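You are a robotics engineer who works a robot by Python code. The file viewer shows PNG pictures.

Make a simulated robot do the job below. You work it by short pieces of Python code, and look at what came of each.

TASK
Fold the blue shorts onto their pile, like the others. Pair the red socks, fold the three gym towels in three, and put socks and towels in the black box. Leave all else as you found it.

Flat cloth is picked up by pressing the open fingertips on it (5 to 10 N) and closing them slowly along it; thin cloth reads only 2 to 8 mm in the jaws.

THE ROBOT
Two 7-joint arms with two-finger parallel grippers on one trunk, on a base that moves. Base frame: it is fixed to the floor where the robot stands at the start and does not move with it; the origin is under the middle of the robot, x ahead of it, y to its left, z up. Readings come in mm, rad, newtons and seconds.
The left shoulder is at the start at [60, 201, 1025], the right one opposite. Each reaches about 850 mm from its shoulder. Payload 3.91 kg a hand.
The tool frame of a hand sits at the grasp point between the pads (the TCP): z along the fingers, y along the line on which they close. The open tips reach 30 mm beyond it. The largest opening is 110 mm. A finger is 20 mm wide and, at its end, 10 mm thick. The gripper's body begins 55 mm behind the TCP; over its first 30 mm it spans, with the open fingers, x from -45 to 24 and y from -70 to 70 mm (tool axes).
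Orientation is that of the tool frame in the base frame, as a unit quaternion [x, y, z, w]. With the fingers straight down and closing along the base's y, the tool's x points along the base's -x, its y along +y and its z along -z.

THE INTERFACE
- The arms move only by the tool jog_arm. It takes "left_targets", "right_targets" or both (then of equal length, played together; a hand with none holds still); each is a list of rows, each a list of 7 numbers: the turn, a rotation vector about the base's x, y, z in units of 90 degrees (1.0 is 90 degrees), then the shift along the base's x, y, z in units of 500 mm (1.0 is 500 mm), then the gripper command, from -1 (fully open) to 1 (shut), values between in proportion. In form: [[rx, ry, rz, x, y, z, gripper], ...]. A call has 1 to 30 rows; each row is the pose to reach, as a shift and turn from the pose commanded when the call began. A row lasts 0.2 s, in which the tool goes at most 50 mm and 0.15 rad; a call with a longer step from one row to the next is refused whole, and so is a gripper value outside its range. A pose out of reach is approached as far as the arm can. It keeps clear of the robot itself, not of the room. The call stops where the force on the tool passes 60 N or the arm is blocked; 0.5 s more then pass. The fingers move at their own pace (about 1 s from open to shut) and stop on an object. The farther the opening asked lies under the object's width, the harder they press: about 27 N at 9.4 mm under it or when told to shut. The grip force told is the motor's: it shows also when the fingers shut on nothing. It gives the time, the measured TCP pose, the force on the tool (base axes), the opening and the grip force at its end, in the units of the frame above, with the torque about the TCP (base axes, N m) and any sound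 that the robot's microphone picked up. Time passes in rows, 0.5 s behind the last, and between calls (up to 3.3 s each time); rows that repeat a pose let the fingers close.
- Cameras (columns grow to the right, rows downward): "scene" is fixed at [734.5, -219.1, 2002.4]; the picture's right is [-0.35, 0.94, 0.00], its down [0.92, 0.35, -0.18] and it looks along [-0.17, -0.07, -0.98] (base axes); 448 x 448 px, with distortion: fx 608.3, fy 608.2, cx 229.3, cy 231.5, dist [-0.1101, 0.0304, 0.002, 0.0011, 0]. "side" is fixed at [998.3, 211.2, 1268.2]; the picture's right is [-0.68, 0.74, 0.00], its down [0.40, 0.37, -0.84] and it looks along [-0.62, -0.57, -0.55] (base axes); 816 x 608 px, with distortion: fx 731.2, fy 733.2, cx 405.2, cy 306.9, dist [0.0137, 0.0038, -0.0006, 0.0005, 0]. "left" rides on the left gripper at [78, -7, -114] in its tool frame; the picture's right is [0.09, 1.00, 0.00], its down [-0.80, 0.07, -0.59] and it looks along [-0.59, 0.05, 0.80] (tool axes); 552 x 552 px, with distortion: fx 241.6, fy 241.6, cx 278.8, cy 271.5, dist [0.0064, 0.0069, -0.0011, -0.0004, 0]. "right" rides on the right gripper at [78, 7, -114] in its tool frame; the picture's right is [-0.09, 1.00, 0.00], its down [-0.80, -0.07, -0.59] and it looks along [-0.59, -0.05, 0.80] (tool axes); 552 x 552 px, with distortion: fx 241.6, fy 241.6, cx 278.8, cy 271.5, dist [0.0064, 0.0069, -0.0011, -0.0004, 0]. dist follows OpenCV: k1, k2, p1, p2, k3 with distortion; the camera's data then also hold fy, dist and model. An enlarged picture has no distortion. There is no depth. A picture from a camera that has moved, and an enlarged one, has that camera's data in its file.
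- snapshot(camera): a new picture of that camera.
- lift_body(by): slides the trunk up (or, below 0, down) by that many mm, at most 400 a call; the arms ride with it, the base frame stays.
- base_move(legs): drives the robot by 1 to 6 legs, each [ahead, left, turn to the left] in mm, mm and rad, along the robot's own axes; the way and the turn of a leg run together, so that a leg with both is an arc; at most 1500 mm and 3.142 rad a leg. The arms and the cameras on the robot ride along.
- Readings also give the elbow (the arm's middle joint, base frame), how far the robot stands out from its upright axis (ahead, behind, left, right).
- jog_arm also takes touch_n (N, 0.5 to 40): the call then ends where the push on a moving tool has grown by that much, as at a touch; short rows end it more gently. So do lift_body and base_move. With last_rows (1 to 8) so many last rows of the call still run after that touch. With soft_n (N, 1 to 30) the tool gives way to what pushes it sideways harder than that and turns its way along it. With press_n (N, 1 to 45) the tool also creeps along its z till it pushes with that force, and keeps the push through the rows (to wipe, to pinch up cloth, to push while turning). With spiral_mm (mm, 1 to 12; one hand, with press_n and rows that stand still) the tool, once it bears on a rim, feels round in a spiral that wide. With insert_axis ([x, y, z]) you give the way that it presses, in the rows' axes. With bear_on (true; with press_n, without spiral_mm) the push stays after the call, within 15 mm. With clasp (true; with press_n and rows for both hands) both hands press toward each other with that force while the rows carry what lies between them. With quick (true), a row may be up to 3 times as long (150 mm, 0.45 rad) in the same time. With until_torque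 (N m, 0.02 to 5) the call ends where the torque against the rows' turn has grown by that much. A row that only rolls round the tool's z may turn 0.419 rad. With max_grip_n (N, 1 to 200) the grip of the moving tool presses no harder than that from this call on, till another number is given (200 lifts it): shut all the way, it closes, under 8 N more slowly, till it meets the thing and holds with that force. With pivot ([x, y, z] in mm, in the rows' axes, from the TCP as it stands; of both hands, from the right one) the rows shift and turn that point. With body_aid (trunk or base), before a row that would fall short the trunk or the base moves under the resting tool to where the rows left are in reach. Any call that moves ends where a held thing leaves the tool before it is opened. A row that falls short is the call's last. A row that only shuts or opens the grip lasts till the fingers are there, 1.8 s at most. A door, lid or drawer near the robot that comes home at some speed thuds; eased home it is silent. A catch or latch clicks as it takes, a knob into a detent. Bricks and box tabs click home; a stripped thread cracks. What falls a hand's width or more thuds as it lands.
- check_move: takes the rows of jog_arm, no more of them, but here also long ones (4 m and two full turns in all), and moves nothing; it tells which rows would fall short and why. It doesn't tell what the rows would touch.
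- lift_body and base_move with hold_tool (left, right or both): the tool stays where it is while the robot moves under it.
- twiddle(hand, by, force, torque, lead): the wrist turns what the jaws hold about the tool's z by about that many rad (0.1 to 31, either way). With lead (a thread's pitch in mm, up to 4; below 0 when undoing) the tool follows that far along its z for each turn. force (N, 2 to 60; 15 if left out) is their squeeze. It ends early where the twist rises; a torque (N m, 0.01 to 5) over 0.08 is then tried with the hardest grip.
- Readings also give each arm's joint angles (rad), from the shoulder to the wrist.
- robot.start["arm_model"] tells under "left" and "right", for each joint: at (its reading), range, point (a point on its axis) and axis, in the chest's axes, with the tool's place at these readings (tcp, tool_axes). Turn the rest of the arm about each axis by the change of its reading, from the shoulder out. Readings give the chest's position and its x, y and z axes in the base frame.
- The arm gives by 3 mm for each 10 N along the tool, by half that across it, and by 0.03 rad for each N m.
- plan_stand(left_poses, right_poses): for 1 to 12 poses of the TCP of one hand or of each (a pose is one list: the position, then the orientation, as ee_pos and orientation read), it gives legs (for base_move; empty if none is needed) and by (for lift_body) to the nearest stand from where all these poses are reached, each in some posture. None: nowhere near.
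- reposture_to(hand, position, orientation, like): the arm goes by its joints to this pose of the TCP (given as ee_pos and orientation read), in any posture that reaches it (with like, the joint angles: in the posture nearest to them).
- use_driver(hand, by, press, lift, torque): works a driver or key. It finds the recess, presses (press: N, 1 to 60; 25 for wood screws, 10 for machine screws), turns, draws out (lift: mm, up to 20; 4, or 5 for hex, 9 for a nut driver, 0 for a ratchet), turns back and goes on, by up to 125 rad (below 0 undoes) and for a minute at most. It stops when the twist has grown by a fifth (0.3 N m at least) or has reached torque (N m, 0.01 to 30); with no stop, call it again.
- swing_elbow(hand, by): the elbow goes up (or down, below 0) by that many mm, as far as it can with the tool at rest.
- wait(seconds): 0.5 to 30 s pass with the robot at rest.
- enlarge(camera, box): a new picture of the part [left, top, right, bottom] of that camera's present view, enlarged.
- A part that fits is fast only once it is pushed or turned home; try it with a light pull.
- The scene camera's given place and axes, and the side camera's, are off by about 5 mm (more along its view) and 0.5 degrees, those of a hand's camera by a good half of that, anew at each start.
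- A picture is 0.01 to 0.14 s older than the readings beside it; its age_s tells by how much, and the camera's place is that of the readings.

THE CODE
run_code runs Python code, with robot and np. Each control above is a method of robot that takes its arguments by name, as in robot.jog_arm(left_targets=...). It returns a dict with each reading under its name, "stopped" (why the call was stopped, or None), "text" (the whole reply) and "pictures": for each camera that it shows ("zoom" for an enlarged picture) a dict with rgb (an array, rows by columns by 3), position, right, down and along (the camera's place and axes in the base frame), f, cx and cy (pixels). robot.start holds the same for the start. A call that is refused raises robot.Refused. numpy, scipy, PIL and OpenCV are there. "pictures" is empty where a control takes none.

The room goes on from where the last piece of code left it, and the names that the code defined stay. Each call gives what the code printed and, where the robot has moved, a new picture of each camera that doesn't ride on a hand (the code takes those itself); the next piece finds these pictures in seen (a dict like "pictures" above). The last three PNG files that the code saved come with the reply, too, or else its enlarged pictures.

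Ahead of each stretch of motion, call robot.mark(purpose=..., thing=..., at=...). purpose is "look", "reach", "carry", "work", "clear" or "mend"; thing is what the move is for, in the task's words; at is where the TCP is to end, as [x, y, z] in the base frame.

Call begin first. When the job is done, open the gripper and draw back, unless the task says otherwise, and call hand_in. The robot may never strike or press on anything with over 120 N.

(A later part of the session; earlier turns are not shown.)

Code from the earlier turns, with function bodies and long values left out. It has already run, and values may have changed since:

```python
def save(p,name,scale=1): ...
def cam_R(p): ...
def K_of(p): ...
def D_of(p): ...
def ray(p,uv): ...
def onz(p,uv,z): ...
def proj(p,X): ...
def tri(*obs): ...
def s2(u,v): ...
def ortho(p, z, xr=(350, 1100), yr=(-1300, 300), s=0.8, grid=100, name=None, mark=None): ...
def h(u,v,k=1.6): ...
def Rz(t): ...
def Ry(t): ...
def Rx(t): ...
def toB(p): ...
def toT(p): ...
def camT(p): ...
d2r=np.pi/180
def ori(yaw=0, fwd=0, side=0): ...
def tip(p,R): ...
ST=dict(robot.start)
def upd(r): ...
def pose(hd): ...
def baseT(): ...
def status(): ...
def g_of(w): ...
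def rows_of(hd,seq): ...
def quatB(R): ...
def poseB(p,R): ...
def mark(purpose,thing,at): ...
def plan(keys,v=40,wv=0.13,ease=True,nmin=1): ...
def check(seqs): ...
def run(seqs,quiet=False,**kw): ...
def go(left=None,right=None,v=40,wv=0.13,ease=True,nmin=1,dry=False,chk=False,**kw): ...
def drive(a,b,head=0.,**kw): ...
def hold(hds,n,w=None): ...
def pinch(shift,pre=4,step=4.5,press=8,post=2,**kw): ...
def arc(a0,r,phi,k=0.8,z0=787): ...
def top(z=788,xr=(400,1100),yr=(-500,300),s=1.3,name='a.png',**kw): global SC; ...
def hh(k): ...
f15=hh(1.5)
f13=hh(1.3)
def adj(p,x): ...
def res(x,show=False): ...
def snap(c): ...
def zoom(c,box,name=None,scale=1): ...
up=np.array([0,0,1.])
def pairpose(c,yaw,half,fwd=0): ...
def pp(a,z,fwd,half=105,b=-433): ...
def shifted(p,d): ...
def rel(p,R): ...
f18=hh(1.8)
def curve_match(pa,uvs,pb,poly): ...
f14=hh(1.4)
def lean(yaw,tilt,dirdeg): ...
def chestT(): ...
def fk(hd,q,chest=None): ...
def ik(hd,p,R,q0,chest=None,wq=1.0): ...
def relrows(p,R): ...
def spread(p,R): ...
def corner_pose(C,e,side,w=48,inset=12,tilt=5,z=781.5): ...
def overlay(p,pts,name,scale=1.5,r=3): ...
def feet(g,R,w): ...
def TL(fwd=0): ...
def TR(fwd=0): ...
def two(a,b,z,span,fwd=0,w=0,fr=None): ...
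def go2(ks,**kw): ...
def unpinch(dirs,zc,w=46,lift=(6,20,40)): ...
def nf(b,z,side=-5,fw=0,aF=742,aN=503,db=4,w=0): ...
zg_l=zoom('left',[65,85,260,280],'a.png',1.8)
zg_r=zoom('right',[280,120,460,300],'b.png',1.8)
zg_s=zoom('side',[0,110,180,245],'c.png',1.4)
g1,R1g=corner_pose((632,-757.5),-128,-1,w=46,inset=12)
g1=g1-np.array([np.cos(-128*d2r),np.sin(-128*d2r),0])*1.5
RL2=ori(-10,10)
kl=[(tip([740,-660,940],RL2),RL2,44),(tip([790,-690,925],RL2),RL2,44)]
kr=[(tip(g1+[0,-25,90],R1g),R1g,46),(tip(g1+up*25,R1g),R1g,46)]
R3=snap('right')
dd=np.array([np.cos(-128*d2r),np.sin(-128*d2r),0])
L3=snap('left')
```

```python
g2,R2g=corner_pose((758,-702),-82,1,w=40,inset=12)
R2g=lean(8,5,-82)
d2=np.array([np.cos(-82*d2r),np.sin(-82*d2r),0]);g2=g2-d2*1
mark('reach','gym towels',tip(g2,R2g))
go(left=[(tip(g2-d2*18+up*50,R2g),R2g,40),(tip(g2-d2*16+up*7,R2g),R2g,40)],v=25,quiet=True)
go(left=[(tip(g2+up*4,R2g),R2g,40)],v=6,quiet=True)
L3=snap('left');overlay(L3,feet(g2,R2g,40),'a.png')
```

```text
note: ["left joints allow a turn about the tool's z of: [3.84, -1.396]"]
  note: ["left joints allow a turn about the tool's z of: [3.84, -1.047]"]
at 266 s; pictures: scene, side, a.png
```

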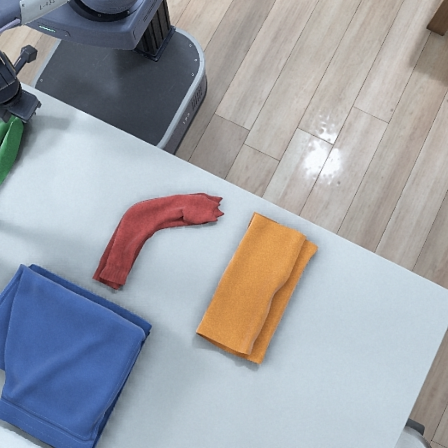

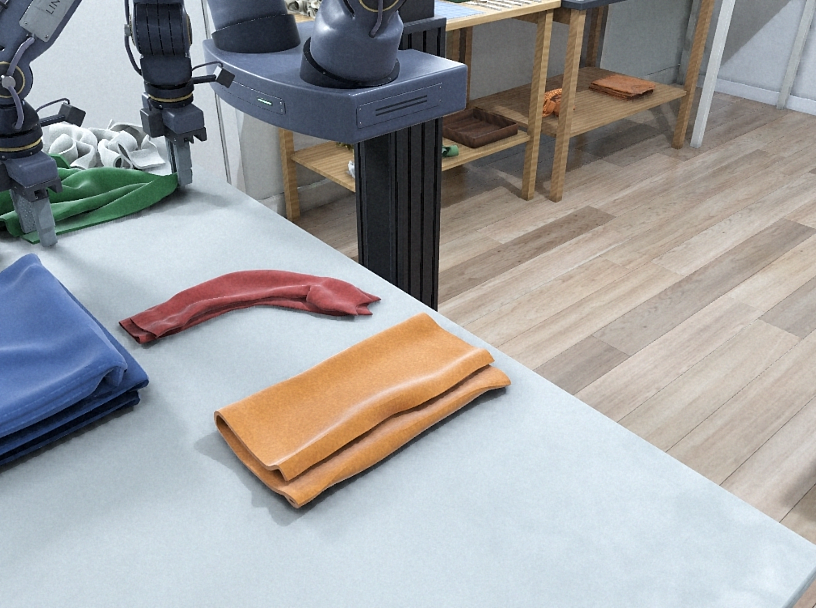

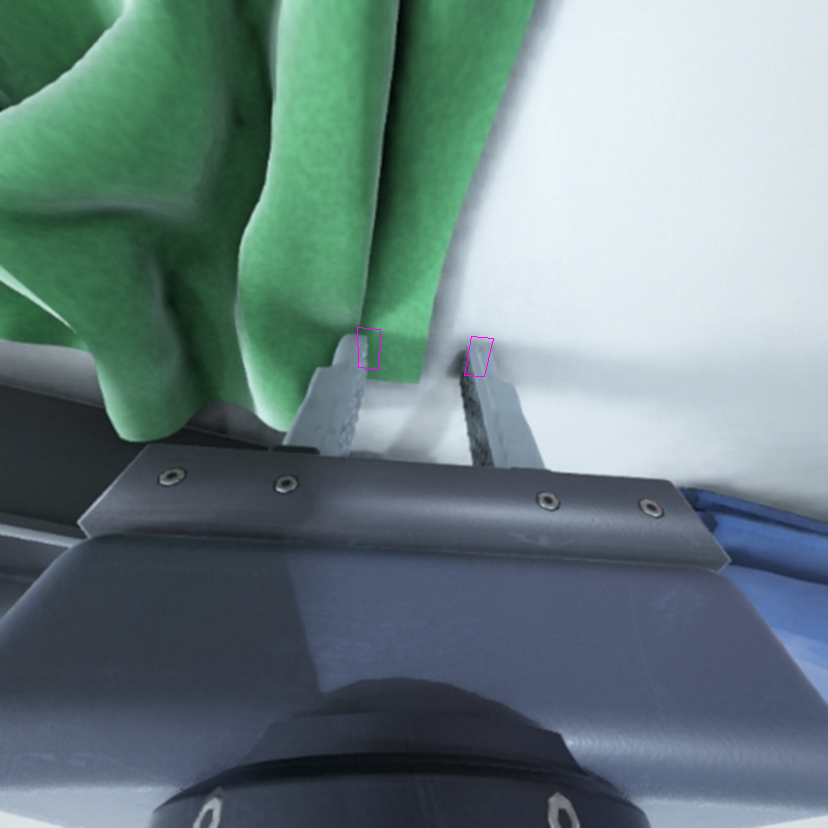

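```python
status()
import inspect
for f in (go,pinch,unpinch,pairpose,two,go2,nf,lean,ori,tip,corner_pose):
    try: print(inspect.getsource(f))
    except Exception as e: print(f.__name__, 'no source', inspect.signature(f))
pl=snap('left'); save(pl,'l') if False else None
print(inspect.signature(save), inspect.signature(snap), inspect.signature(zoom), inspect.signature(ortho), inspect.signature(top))
```

```text
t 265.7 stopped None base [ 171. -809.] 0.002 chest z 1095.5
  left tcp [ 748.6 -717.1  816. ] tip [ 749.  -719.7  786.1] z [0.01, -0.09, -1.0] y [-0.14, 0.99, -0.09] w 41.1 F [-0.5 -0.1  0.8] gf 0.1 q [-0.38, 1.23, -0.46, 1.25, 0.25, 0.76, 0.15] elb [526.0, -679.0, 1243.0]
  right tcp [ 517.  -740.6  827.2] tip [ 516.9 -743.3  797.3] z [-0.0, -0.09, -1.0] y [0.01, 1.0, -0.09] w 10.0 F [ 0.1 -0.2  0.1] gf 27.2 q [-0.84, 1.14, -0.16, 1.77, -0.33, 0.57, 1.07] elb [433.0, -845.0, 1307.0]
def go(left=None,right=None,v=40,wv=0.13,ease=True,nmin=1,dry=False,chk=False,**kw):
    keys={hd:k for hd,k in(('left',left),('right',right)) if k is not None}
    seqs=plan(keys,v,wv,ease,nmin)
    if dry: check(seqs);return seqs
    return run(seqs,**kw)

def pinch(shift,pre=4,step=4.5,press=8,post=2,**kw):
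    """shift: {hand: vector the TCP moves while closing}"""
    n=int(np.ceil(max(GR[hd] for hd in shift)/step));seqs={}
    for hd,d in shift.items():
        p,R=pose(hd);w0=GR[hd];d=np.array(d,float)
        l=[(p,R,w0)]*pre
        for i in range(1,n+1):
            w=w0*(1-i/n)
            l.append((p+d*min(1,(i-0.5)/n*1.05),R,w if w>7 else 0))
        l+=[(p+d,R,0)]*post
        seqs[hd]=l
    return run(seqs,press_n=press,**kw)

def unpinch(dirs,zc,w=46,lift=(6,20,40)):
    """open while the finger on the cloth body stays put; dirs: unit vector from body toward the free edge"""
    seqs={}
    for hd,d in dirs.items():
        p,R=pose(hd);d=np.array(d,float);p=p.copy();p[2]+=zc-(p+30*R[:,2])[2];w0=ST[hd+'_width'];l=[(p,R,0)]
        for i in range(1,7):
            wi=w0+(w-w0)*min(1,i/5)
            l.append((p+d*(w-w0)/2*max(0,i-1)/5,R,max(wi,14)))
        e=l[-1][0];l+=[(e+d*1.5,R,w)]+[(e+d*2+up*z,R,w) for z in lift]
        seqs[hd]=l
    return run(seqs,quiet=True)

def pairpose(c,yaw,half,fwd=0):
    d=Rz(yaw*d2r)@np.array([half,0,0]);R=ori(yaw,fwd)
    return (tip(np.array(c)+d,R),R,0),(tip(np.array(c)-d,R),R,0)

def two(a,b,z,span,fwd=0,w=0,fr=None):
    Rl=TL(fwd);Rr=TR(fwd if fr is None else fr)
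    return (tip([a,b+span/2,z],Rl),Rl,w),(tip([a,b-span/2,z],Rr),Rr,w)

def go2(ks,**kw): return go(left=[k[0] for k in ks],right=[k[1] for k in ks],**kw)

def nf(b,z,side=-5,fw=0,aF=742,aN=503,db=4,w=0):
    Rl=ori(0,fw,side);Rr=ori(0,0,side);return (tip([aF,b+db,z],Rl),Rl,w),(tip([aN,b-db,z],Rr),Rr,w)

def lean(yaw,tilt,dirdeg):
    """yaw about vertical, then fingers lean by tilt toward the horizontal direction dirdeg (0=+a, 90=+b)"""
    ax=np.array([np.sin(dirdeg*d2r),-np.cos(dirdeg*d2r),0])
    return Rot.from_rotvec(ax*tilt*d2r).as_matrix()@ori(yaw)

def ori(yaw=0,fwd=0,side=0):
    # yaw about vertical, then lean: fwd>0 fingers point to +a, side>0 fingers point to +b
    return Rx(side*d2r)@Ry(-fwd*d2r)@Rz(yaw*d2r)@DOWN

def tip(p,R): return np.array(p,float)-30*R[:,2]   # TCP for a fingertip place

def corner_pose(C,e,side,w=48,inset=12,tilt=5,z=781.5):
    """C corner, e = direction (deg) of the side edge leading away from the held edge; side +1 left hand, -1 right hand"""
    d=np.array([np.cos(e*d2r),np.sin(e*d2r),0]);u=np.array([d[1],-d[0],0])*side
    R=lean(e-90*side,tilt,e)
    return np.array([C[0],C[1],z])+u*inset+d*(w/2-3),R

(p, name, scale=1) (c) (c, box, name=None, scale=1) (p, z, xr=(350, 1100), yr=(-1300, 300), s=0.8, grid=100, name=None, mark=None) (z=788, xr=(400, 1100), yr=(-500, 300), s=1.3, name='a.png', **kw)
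at 266 s; pictures: none, as the robot has not moved
```

```python
pl=snap('left'); save(pl,'l.png',1.6)
pr=snap('right'); save(pr,'r.png',1.6)
ps=snap('side'); save(ps,'s.png',1.3)
```

```text
at 266 s; pictures: l.png, r.png, s.png
```

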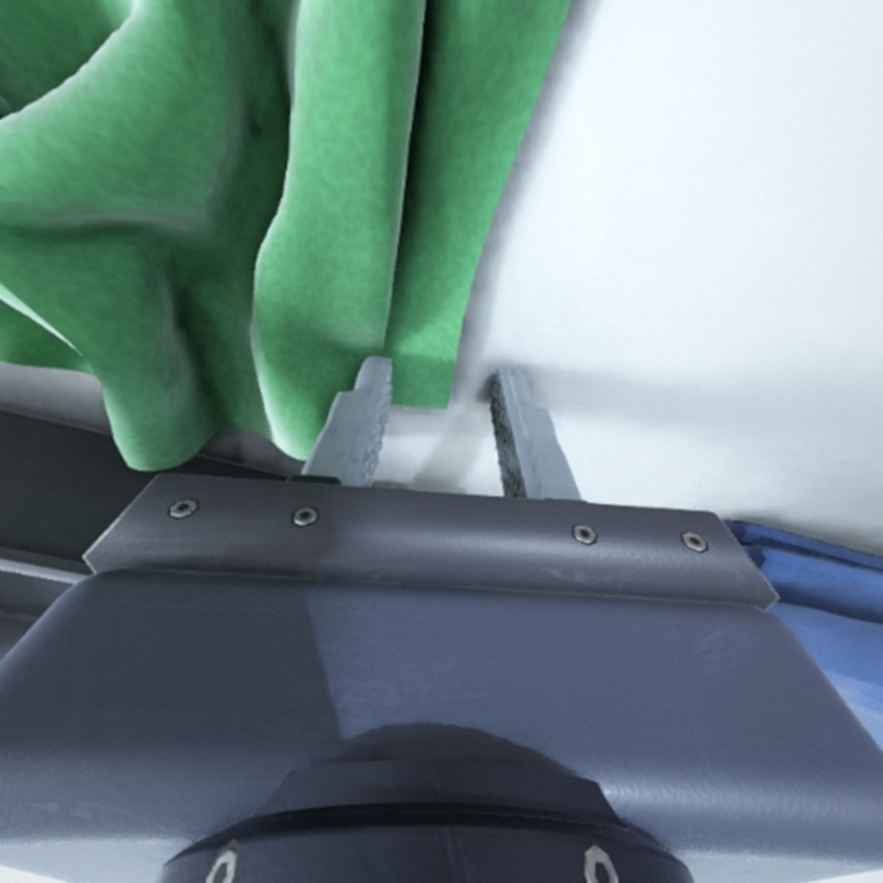

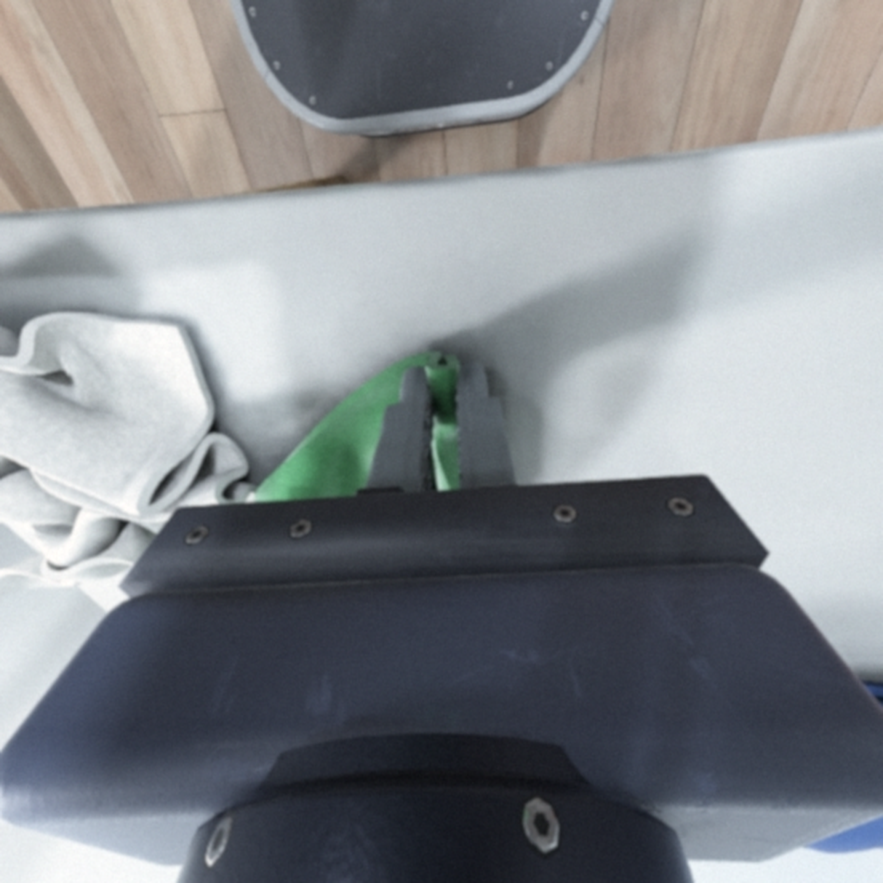

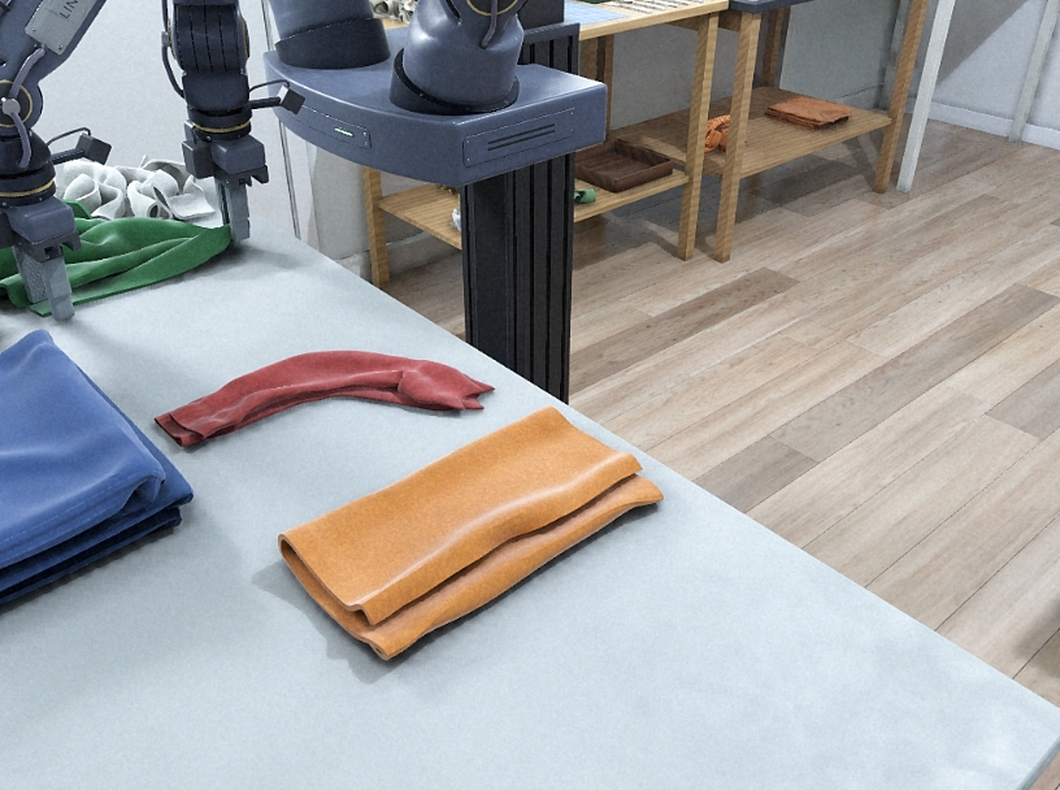

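```python
d2=np.array([np.cos(-82*d2r),np.sin(-82*d2r),0])
p,R=pose('left')
mark('reach','green towel, far corner',p+d2*17-up*5)
r=pinch({'left':d2*17},pre=4,step=5,press=7)
status()
pl=snap('left'); save(pl,'l.png',1.6)
zoom('left',[150,120,400,370],'z.png')
```

```text
note: ["left joints allow a turn about the tool's z of: [3.84, -0.698]"]
t 268.7 stopped None base [ 171. -809.] 0.002 chest z 1095.5
  left tcp [ 751.4 -733.7  815. ] tip [ 751.8 -736.3  785.1] z [0.01, -0.09, -1.0] y [-0.14, 0.99, -0.09] w 3.3 F [-1.3  1.7  6.4] gf 8.3 q [-0.4, 1.25, -0.46, 1.22, 0.25, 0.78, 0.18] elb [525.0, -688.0, 1238.0]
  right tcp [ 517.  -740.5  827.2] tip [ 516.9 -743.2  797.3] z [-0.0, -0.09, -1.0] y [0.01, 1.0, -0.09] w 10.0 F [0.2 0.  0.2] gf 26.3 q [-0.84, 1.14, -0.16, 1.77, -0.33, 0.57, 1.07] elb [434.0, -845.0, 1307.0]
t 268.7 stopped None base [ 171. -809.] 0.002 chest z 1095.5
  left tcp [ 751.4 -733.7  815. ] tip [ 751.8 -736.3  785.1] z [0.01, -0.09, -1.0] y [-0.14, 0.99, -0.09] w 3.3 F [-1.3  1.7  6.4] gf 8.3 q [-0.4, 1.25, -0.46, 1.22, 0.25, 0.78, 0.18] elb [525.0, -688.0, 1238.0]
  right tcp [ 517.  -740.5  827.2] tip [ 516.9 -743.2  797.3] z [-0.0, -0.09, -1.0] y [0.01, 1.0, -0.09] w 10.0 F [0.2 0.  0.2] gf 26.3 q [-0.84, 1.14, -0.16, 1.77, -0.33, 0.57, 1.07] elb [434.0, -845.0, 1307.0]
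at 269 s; pictures: scene, side, l.png, z.png
```

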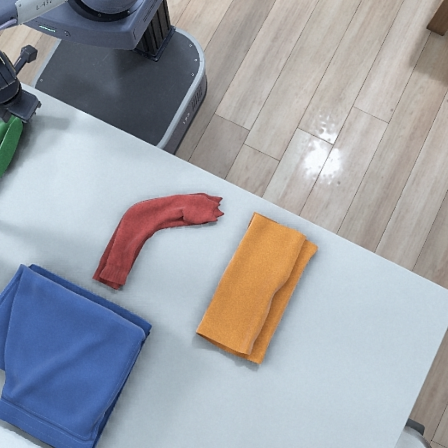

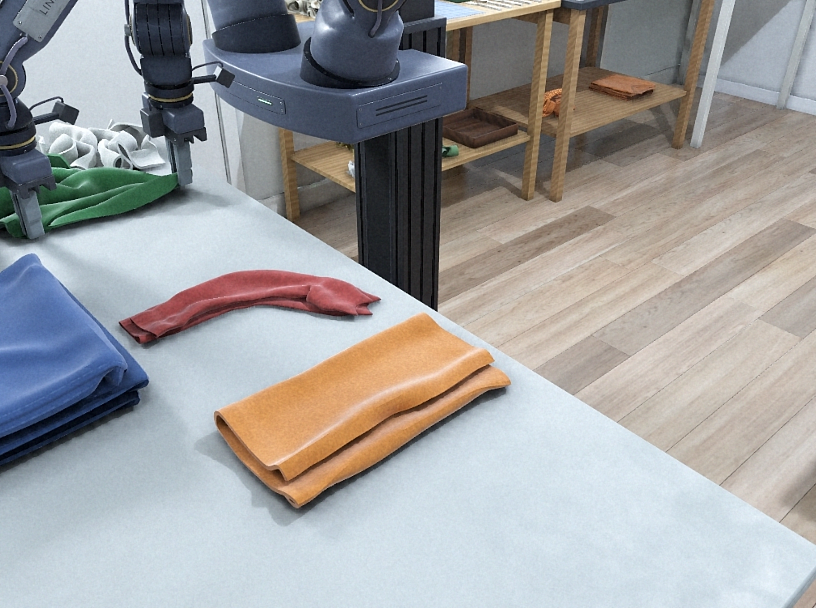

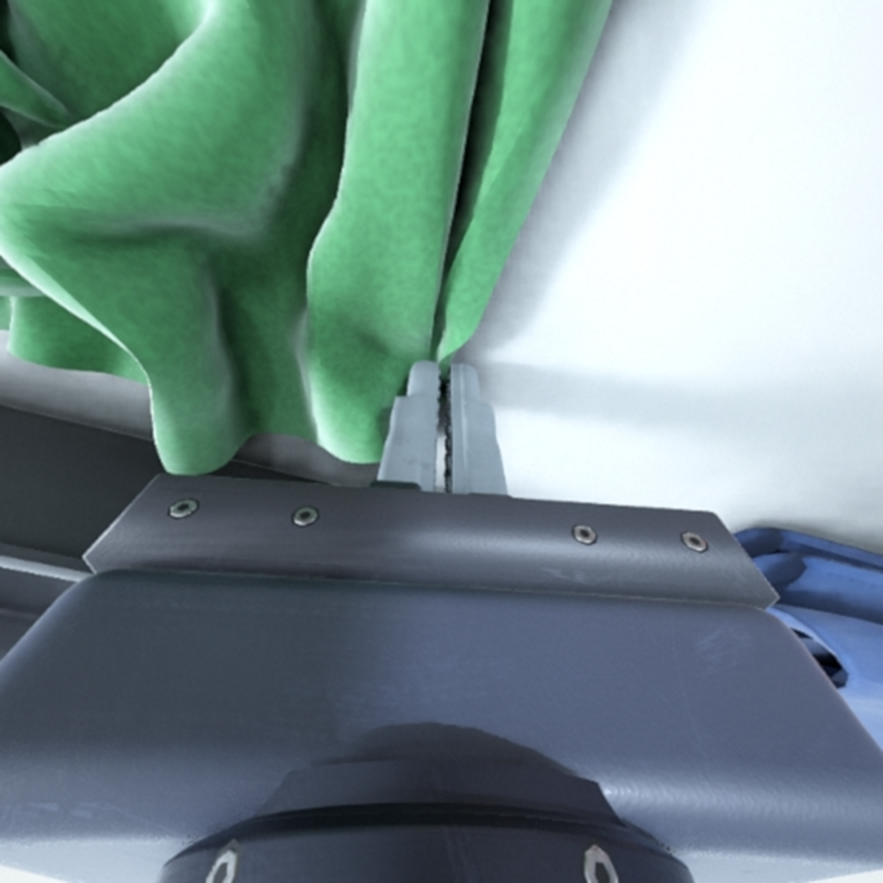

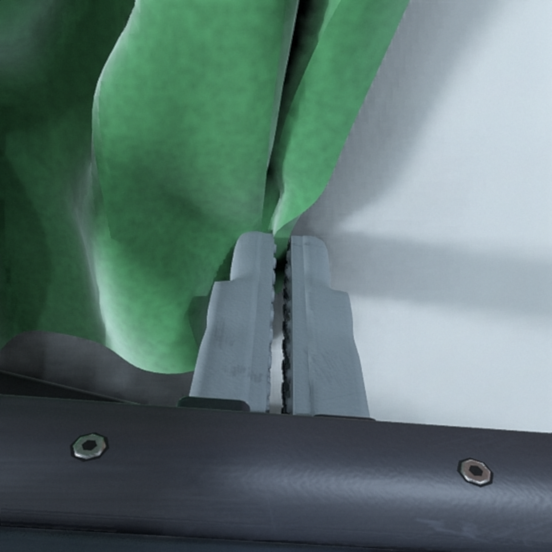

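```python
import linecache
for hd in('left','right'):
    print(hd,[j['range'] for j in robot.start['arm_model'][hd]['joints']] if 'joints' in robot.start['arm_model'][hd] else robot.start['arm_model'][hd])
def pp(c,yaw,half,fwd=0,yl=None,yr=None,fr=None):
    d=Rz(yaw*d2r)@np.array([half,0,0]);Rl=ori(yaw if yl is None else yl,fwd);Rr=ori(yaw if yr is None else yr,fwd if fr is None else fr)
    return (tip(np.array(c)+d,Rl),Rl,0),(tip(np.array(c)-d,Rr),Rr,0)
for yl in (90,75,60):
    ks=[pp([634,-735,850],3,118),pp([640,-700,1000],30,118,5),pp([680,-650,1150],70,120,10,yl=min(70,yl)),pp([760,-628,1170],90,122,15,yl=yl),pp([610,-628,1010],90,122,5,yl=yl),pp([790,-628,903],90,122,10,yl=yl),pp([650,-628,797],90,122,5,yl=yl)]
    print(yl);q=go2(ks,dry=True)
```

```text
left {'at': [-0.52412, 0.79186, -0.10455, 1.33779, -0.26075, 1.18159, 0.56444], 'range': [[-2.25147, 2.25147], [-1.46608, 2.05949], [-2.56563, 2.56563], [0.03491, 2.6529], [-2.86234, 2.86234], [-2.00713, 2.00713], [-3.00197, 3.00197]], 'point': [[58.6, 146.9, -151.0], [58.4, 202.2, 0.2], [120.7, 192.7, 79.6], [266.2, 170.7, 264.9], [344.3, 121.3, 227.1], [510.2, 16.3, 146.9], [510.4, 16.2, 76.9]], 'axis': [[-0.0015, 0.3436, 0.9391], [0.5009, 0.8131, -0.2967], [-0.6149, 0.093, -0.7831], [0.4347, 0.8686, -0.2381], [-0.7822, 0.4951, 0.3782], [0.535, 0.8448, 0.0007], [-0.0016, 0.0002, 1.0]], 'slides': [False, False, False, False, False, False, False], 'tcp': [510.6, 16.2, -58.1], 'tool_axes': [[-1.0, 0.0001, -0.0016], [0.0001, 1.0, -0.0002], [0.0016, -0.0002, -1.0]]}
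right {'at': [0.1213, -0.05707, -0.02932, 2.07118, -0.39095, 1.10375, 0.02356], 'range': [[-2.25147, 2.25147], [-1.46608, 2.05949], [-2.56563, 2.56563], [0.03491, 2.6529], [-2.86234, 2.86234], [-2.00713, 2.00713], [-3.00197, 3.00197]], 'point': [[58.6, -145.6, -150.8], [58.4, -200.6, 0.5], [52.5, -234.6, 95.8], [38.7, -313.9, 318.3], [128.0, -311.9, 273.6], [317.6, -307.6, 178.6], [317.8, -307.6, 108.6]], 'axis': [[0.0015, 0.3422, -0.9396], [0.1204, 0.9327, 0.3399], [-0.0581, -0.3352, 0.9404], [0.1493, 0.9284, 0.3401], [0.894, 0.0203, -0.4477], [-0.0229, 0.9997, -0.0006], [0.0029, -0.0005, -1.0]], 'slides': [False, False, False, False, False, False, False], 'tcp': [318.2, -307.7, -26.4], 'tool_axes': [[-1.0, 0.0006, -0.0029], [0.0006, 1.0, -0.0005], [0.0029, -0.0005, -1.0]]}
90
check 39 rows: every row is in reach
75
check 39 rows: every row is in reach
60
check 39 rows: every row is in reach
at 269 s; pictures: scene, side
```

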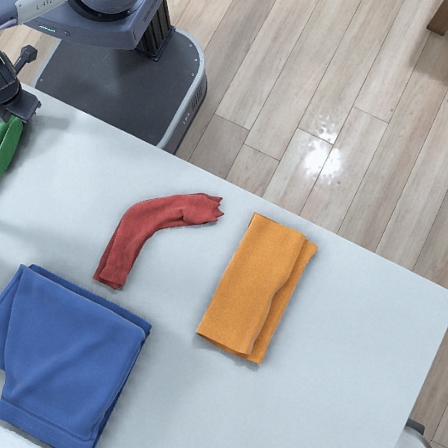

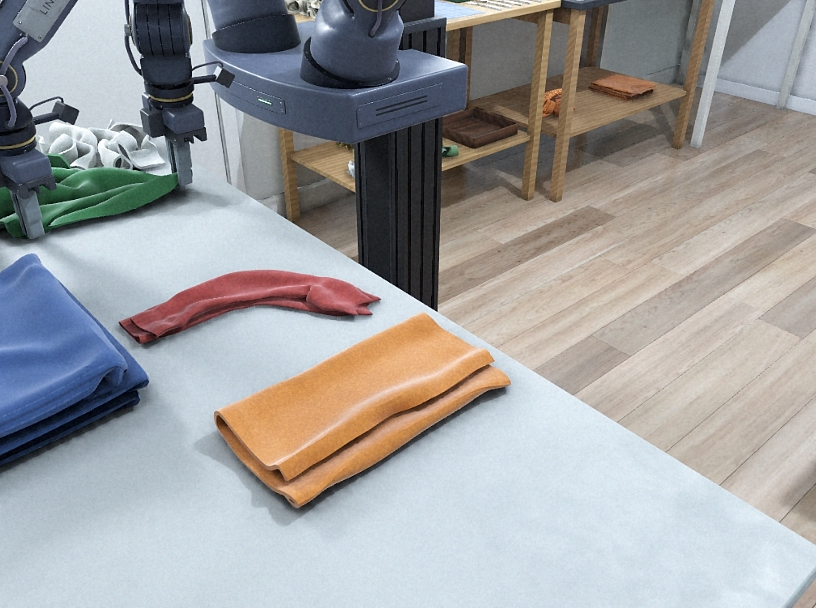

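```python
ks=[pp([636,-739,850],3,117),pp([645,-728,980],20,117,2),pp([672,-685,1115],58,118,6),pp([715,-628,1197],90,119,12)]
mark('work','gym towels',ks[-1][0][0])
go2(ks,v=28)
L3=snap('left');R3=snap('right');save(L3,'a.png',1.4);save(R3,'b.png',1.4)
```

```text
note: ["left joints allow a turn about the tool's z of: [4.538, -2.094]", "right joints allow a turn about the tool's z of: [4.014, -2.269]"]
t 273.7 stopped None base [ 171. -809.] 0.002 chest z 1095.0
  left tcp [ 708.7 -510.  1223.1] tip [ 714.8 -510.1 1193.7] z [0.2, -0.0, -0.98] y [-0.98, 0.0, -0.2] w 2.6 F [-0.6 -1.  -0.8] gf 6.8 q [-0.65, 0.55, -1.1, 1.1, 0.22, 1.45, 1.24] elb [369.0, -610.0, 1403.0]
  right tcp [ 708.9 -746.8 1226.1] tip [ 715.1 -746.8 1196.7] z [0.21, -0.0, -0.98] y [-0.98, -0.0, -0.21] w 4.4 F [-0.5  0.3 -0.3] gf 26.7 q [-0.61, 0.85, 0.23, 0.73, -0.57, 1.65, -0.86] elb [438.0, -950.0, 1354.0]
at 275 s; pictures: scene, side, a.png, b.png
```

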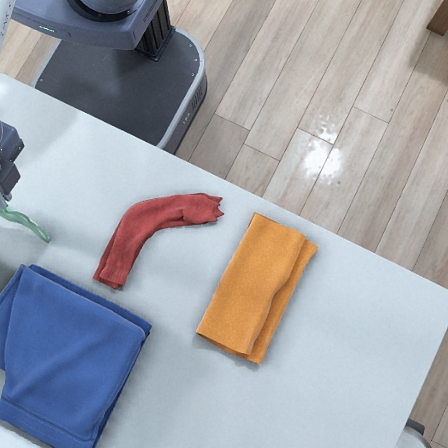

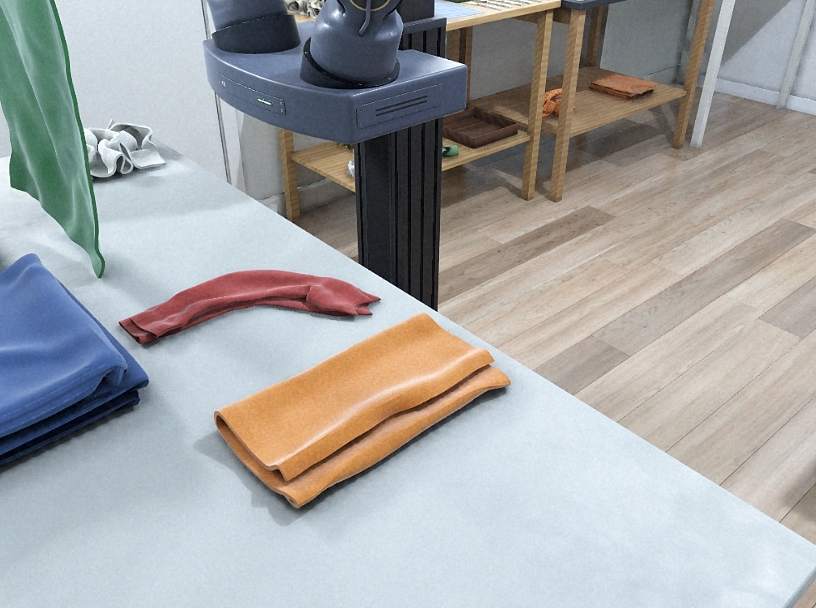

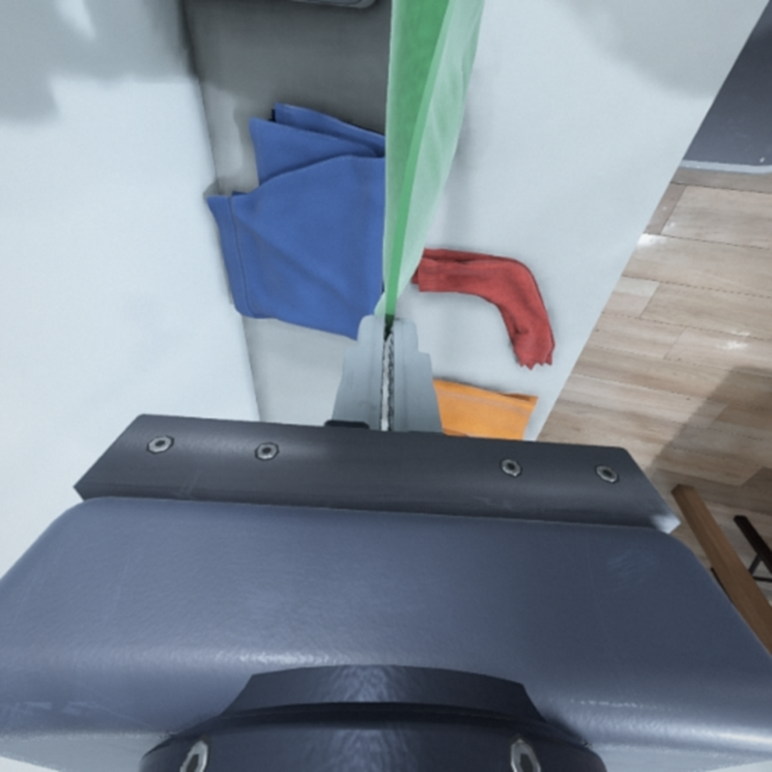

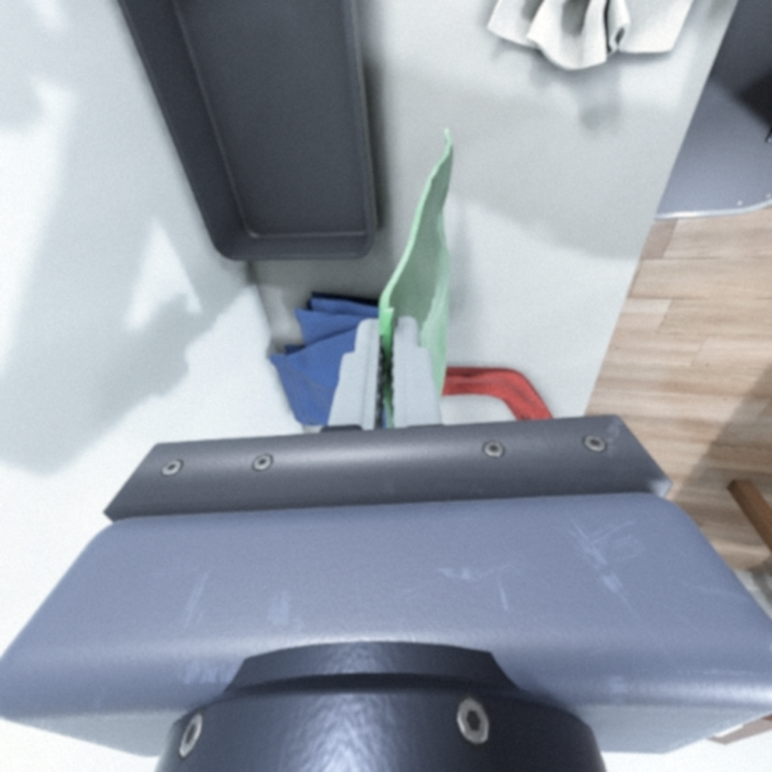

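```python
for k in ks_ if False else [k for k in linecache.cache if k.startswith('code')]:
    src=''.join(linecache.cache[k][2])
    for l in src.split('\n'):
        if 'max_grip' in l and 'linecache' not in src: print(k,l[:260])
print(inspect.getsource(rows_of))
SC=snap('scene');SD=snap('side')
print('bottom left',tri((SC,(47,241)),(SD,(100,276))))
print('bottom right',tri((R3,f14(447,130)),(SD,(11,187))))
za=zoom('side',[0,0,260,300],'a.png',1.5)
zb=zoom('left',[210,130,350,270],'b.png',1.2)
zc=zoom('right',[210,130,350,270],'c.png',1.2)
```

```text
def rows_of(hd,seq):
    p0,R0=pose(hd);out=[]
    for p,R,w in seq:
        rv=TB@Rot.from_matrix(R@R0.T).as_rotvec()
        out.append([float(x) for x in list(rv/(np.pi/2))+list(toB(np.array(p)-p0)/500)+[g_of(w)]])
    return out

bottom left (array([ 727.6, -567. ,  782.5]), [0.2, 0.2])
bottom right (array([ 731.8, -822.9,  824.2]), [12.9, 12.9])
at 278 s; pictures: a.png, b.png, c.png
```

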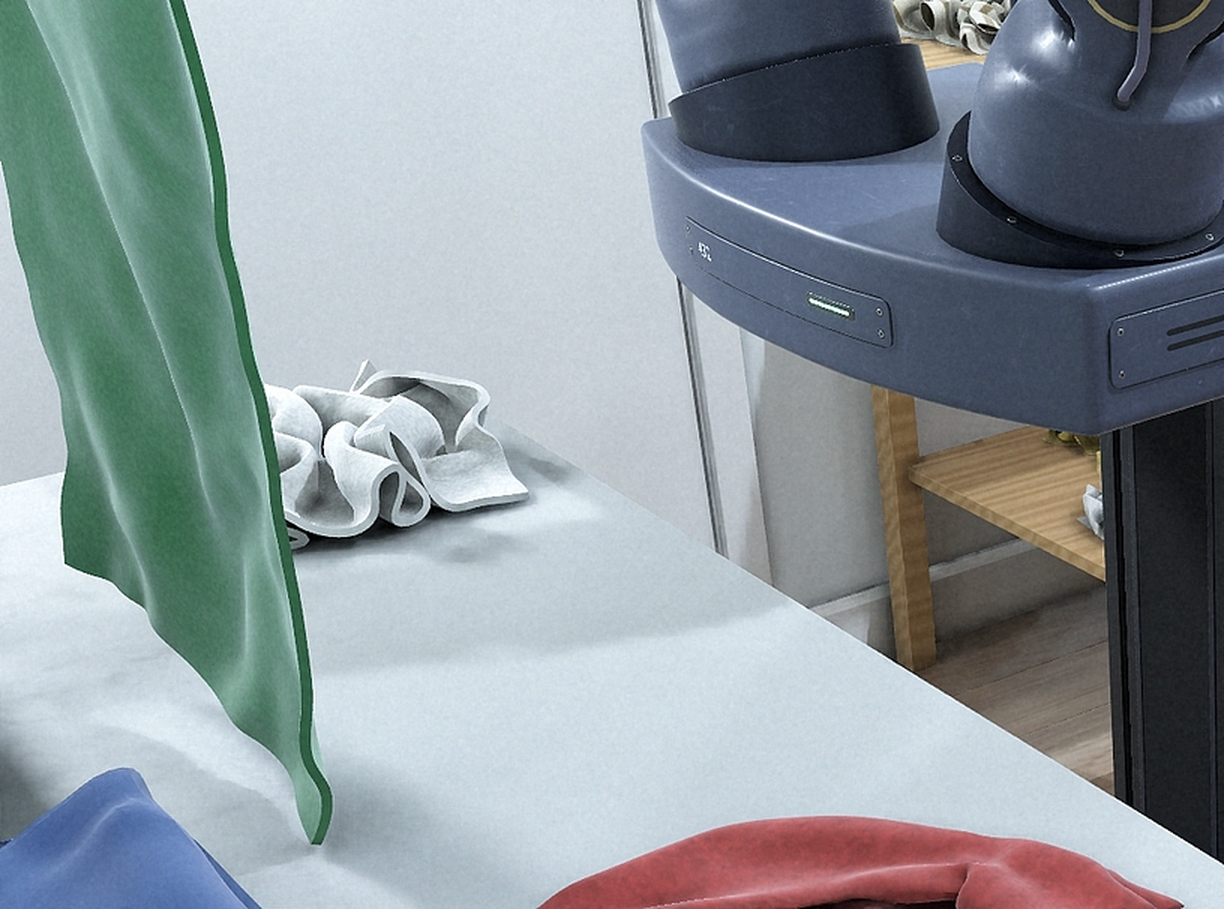

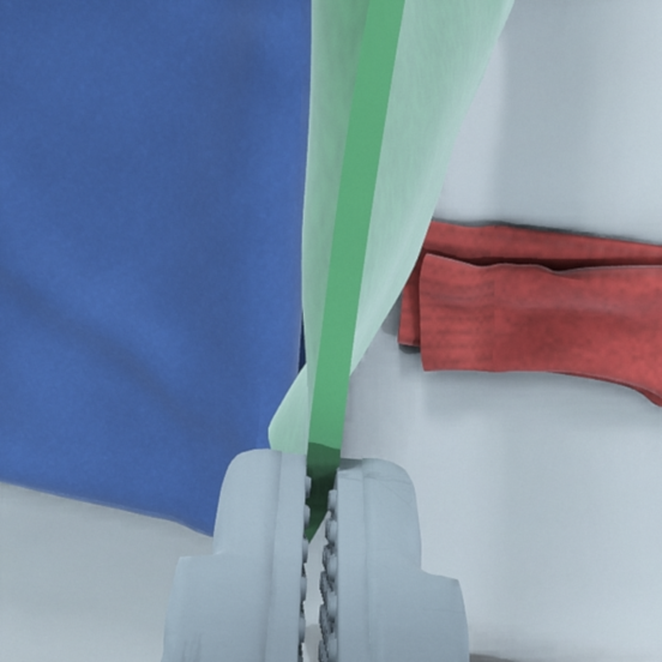

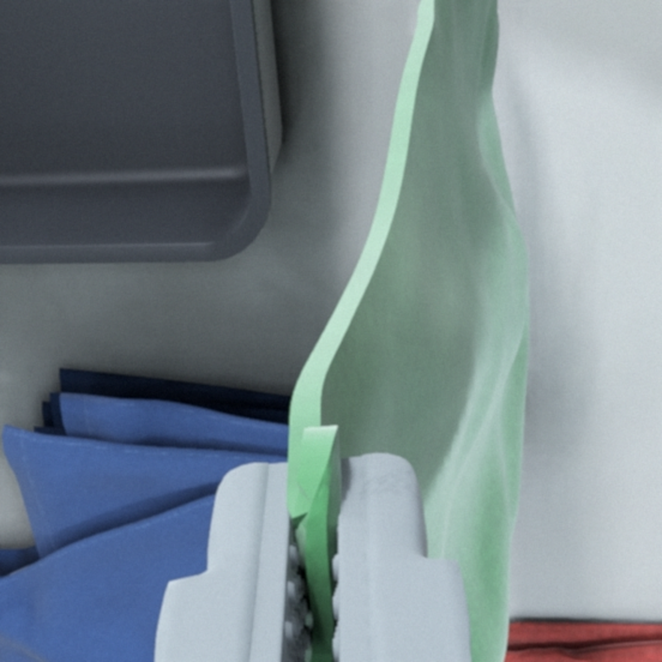

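```python
BL,e=tri((SC,(47,241)),(za,f15(316,845)));print(BL,e)
o=np.array(za['position']);d=ray(za,f15(66,564))[0]
for t in np.arange(1120,1260,20):
    X=o+d*t;print(X.round(),np.linalg.norm(X-BL).round(),(proj(R3,X)[0]*1.4).round())
zr=zoom('right',[270,60,370,160],'a.png',1.3)
print(g_of(0),g_of(46))
```

```text
[ 730.3 -569.6  778.1] [2.7, 2.7]
[ 765. -714.  870.] 175.0 [408. 235.]
[ 761. -732.  863.] 186.0 [411. 218.]
[ 757. -751.  856.] 199.0 [414. 201.]
[ 753. -769.  848.] 213.0 [417. 184.]
[ 750. -787.  841.] 228.0 [420. 166.]
[ 746. -806.  834.] 243.0 [424. 147.]
[ 742. -824.  827.] 259.0 [427. 128.]
1.0 0.1636363636363637
at 278 s; pictures: a.png
```

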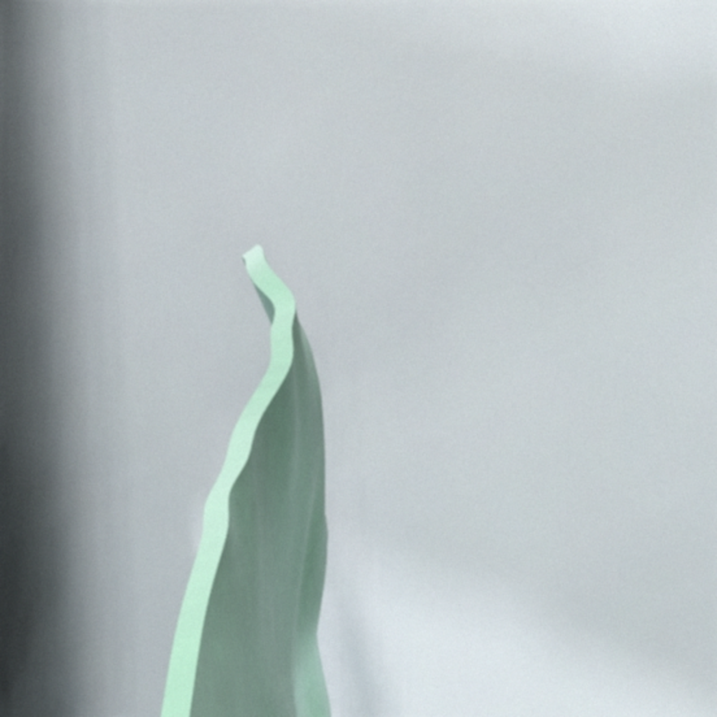

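```python
def zz(aR,zR,aL,zL,fR=10,fL=None,bR=-748,bL=-512):
    Rl=ori(90,fR if fL is None else fL);Rr=ori(90,fR)
    return (tip([aL,bL,zL],Rl),Rl,0),(tip([aR,bR,zR],Rr),Rr,0)
k0=[zz(738,1187,738,1227,13)]
ks=[zz(727,1160,727,1200,13),zz(690,1124,690,1164,13),zz(620,1058,620,1098,12),zz(552,994,552,1034,10)]
q=go2(k0+ks,dry=True)
mark('work','gym towels',ks[-1][1][0])
go2(k0,v=10,quiet=True)
SC=snap('scene');za=zoom('side',[0,0,400,300],'a.png',1.2);R3=snap('right');save(R3,'b.png',1.3)
status()
```

```text
check 10 rows: every row is in reach
  note: ["left joints allow a turn about the tool's z of: [4.538, -1.92]", "right joints allow a turn about the tool's z of: [4.014, -2.094]"]
t 279.5 stopped None base [ 171. -809.] 0.002 chest z 1095.0
  left tcp [ 731.6 -512.7 1256. ] tip [ 738.2 -512.6 1226.7] z [0.22, 0.0, -0.98] y [-0.98, -0.0, -0.22] w 2.6 F [-0.7 -1.4 -1.4] gf 6.2 q [-0.56, 0.61, -1.06, 0.88, 0.27, 1.57, 1.26] elb [393.0, -609.0, 1391.0]
  right tcp [ 731.6 -748.5 1216.2] tip [ 738.3 -748.5 1187. ] z [0.22, 0.0, -0.97] y [-0.97, -0.0, -0.22] w 4.4 F [-0.3  0.9 -0.3] gf 27.2 q [-0.59, 0.91, 0.22, 0.66, -0.58, 1.64, -0.91] elb [450.0, -943.0, 1342.0]
at 282 s; pictures: scene, side, a.png, b.png
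```

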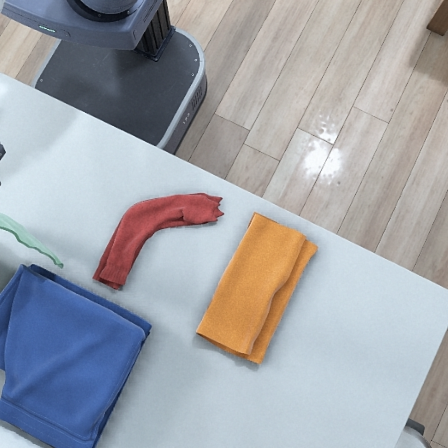

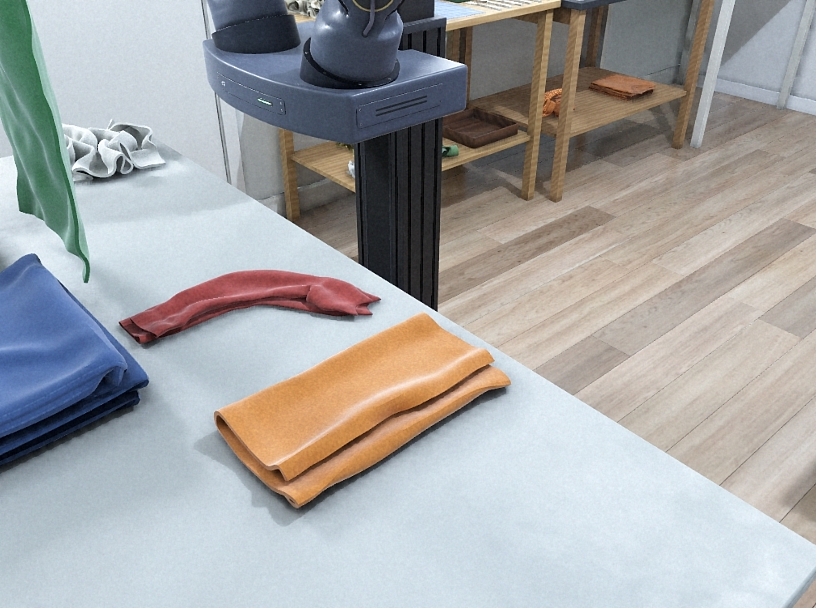

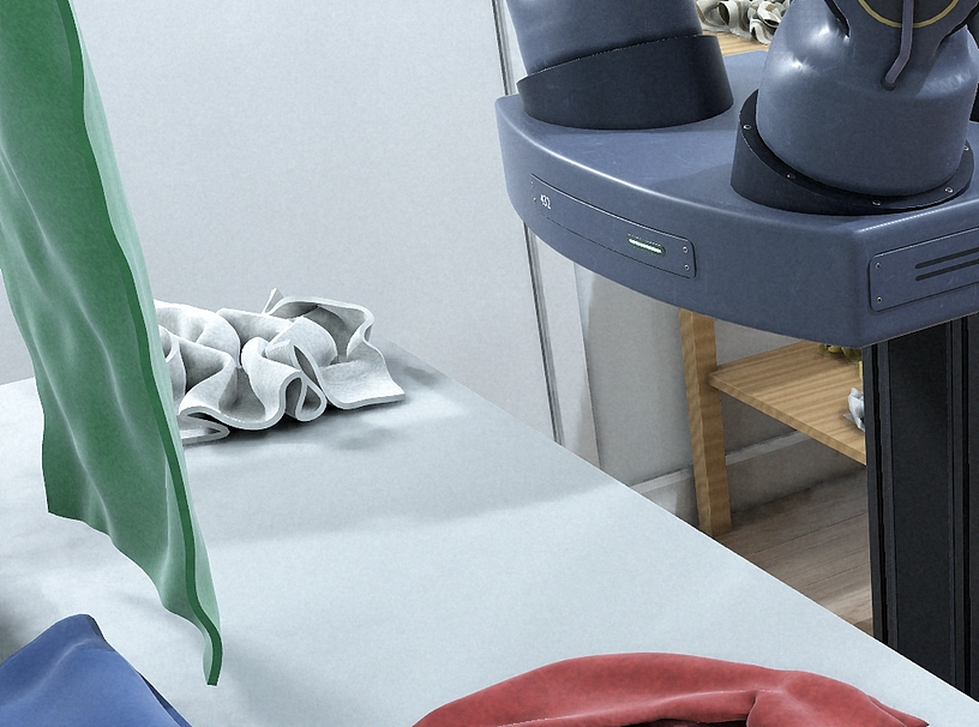

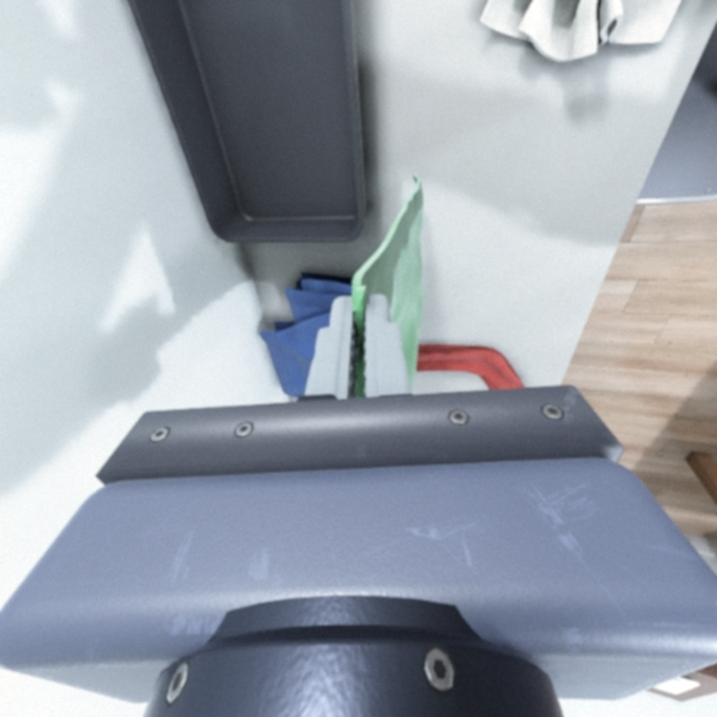

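```python
f12=lambda u,v:((u+0.5)/1.2-0.5,(v+0.5)/1.2-0.5)
BL=tri((SC,(62,266)),(za,f12(212,686)));BR=tri((R3,f13(415,178)),(za,f12(49,513)));print(BL,BR)
```

```text
(array([ 760.7, -505.1,  813.7]), [1.6, 1.6]) (array([ 752.7, -757.3,  814. ]), [5.9, 5.9])
at 282 s; pictures: none, as the robot has not moved
```

```python
ks=[zz(722,1157,722,1197,13),zz(686,1122,686,1162,13),zz(618,1057,618,1097,12),zz(556,996,556,1036,10)]
go2(ks,v=20)
SC=snap('scene');za=zoom('side',[0,60,360,360],'a.png',1.3);R3=snap('right');L3=snap('left')
ortho(R3,783,xr=(500,850),yr=(-900,-550),s=2.4,grid=50,name='b.png');ortho(SC,783,xr=(500,850),yr=(-720,-370),s=2.4,grid=50,name='c.png')
```

```text
note: ["left joints allow a turn about the tool's z of: [4.538, -2.618]", "right joints allow a turn about the tool's z of: [4.538, -2.967]"]
t 285.8 stopped None base [ 171. -809.] 0.002 chest z 1095.7
  left tcp [ 549.6 -511.9 1065. ] tip [ 555.  -511.8 1035.5] z [0.18, 0.0, -0.98] y [-0.98, 0.0, -0.18] w 2.6 F [-0.5 -1.3 -0.9] gf 6.5 q [-1.27, 0.15, -1.48, 2.03, -0.21, 0.86, 1.47] elb [244.0, -539.0, 1426.0]
  right tcp [ 550.4 -748.  1025.6] tip [ 555.8 -747.9  996.1] z [0.18, 0.0, -0.98] y [-0.98, 0.0, -0.18] w 4.4 F [-0.3  0.8  0.2] gf 26.9 q [-0.63, 0.65, 0.23, 1.79, -0.64, 0.96, -0.34] elb [396.0, -990.0, 1389.0]
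at 287 s; pictures: scene, side, a.png, b.png, c.png
```

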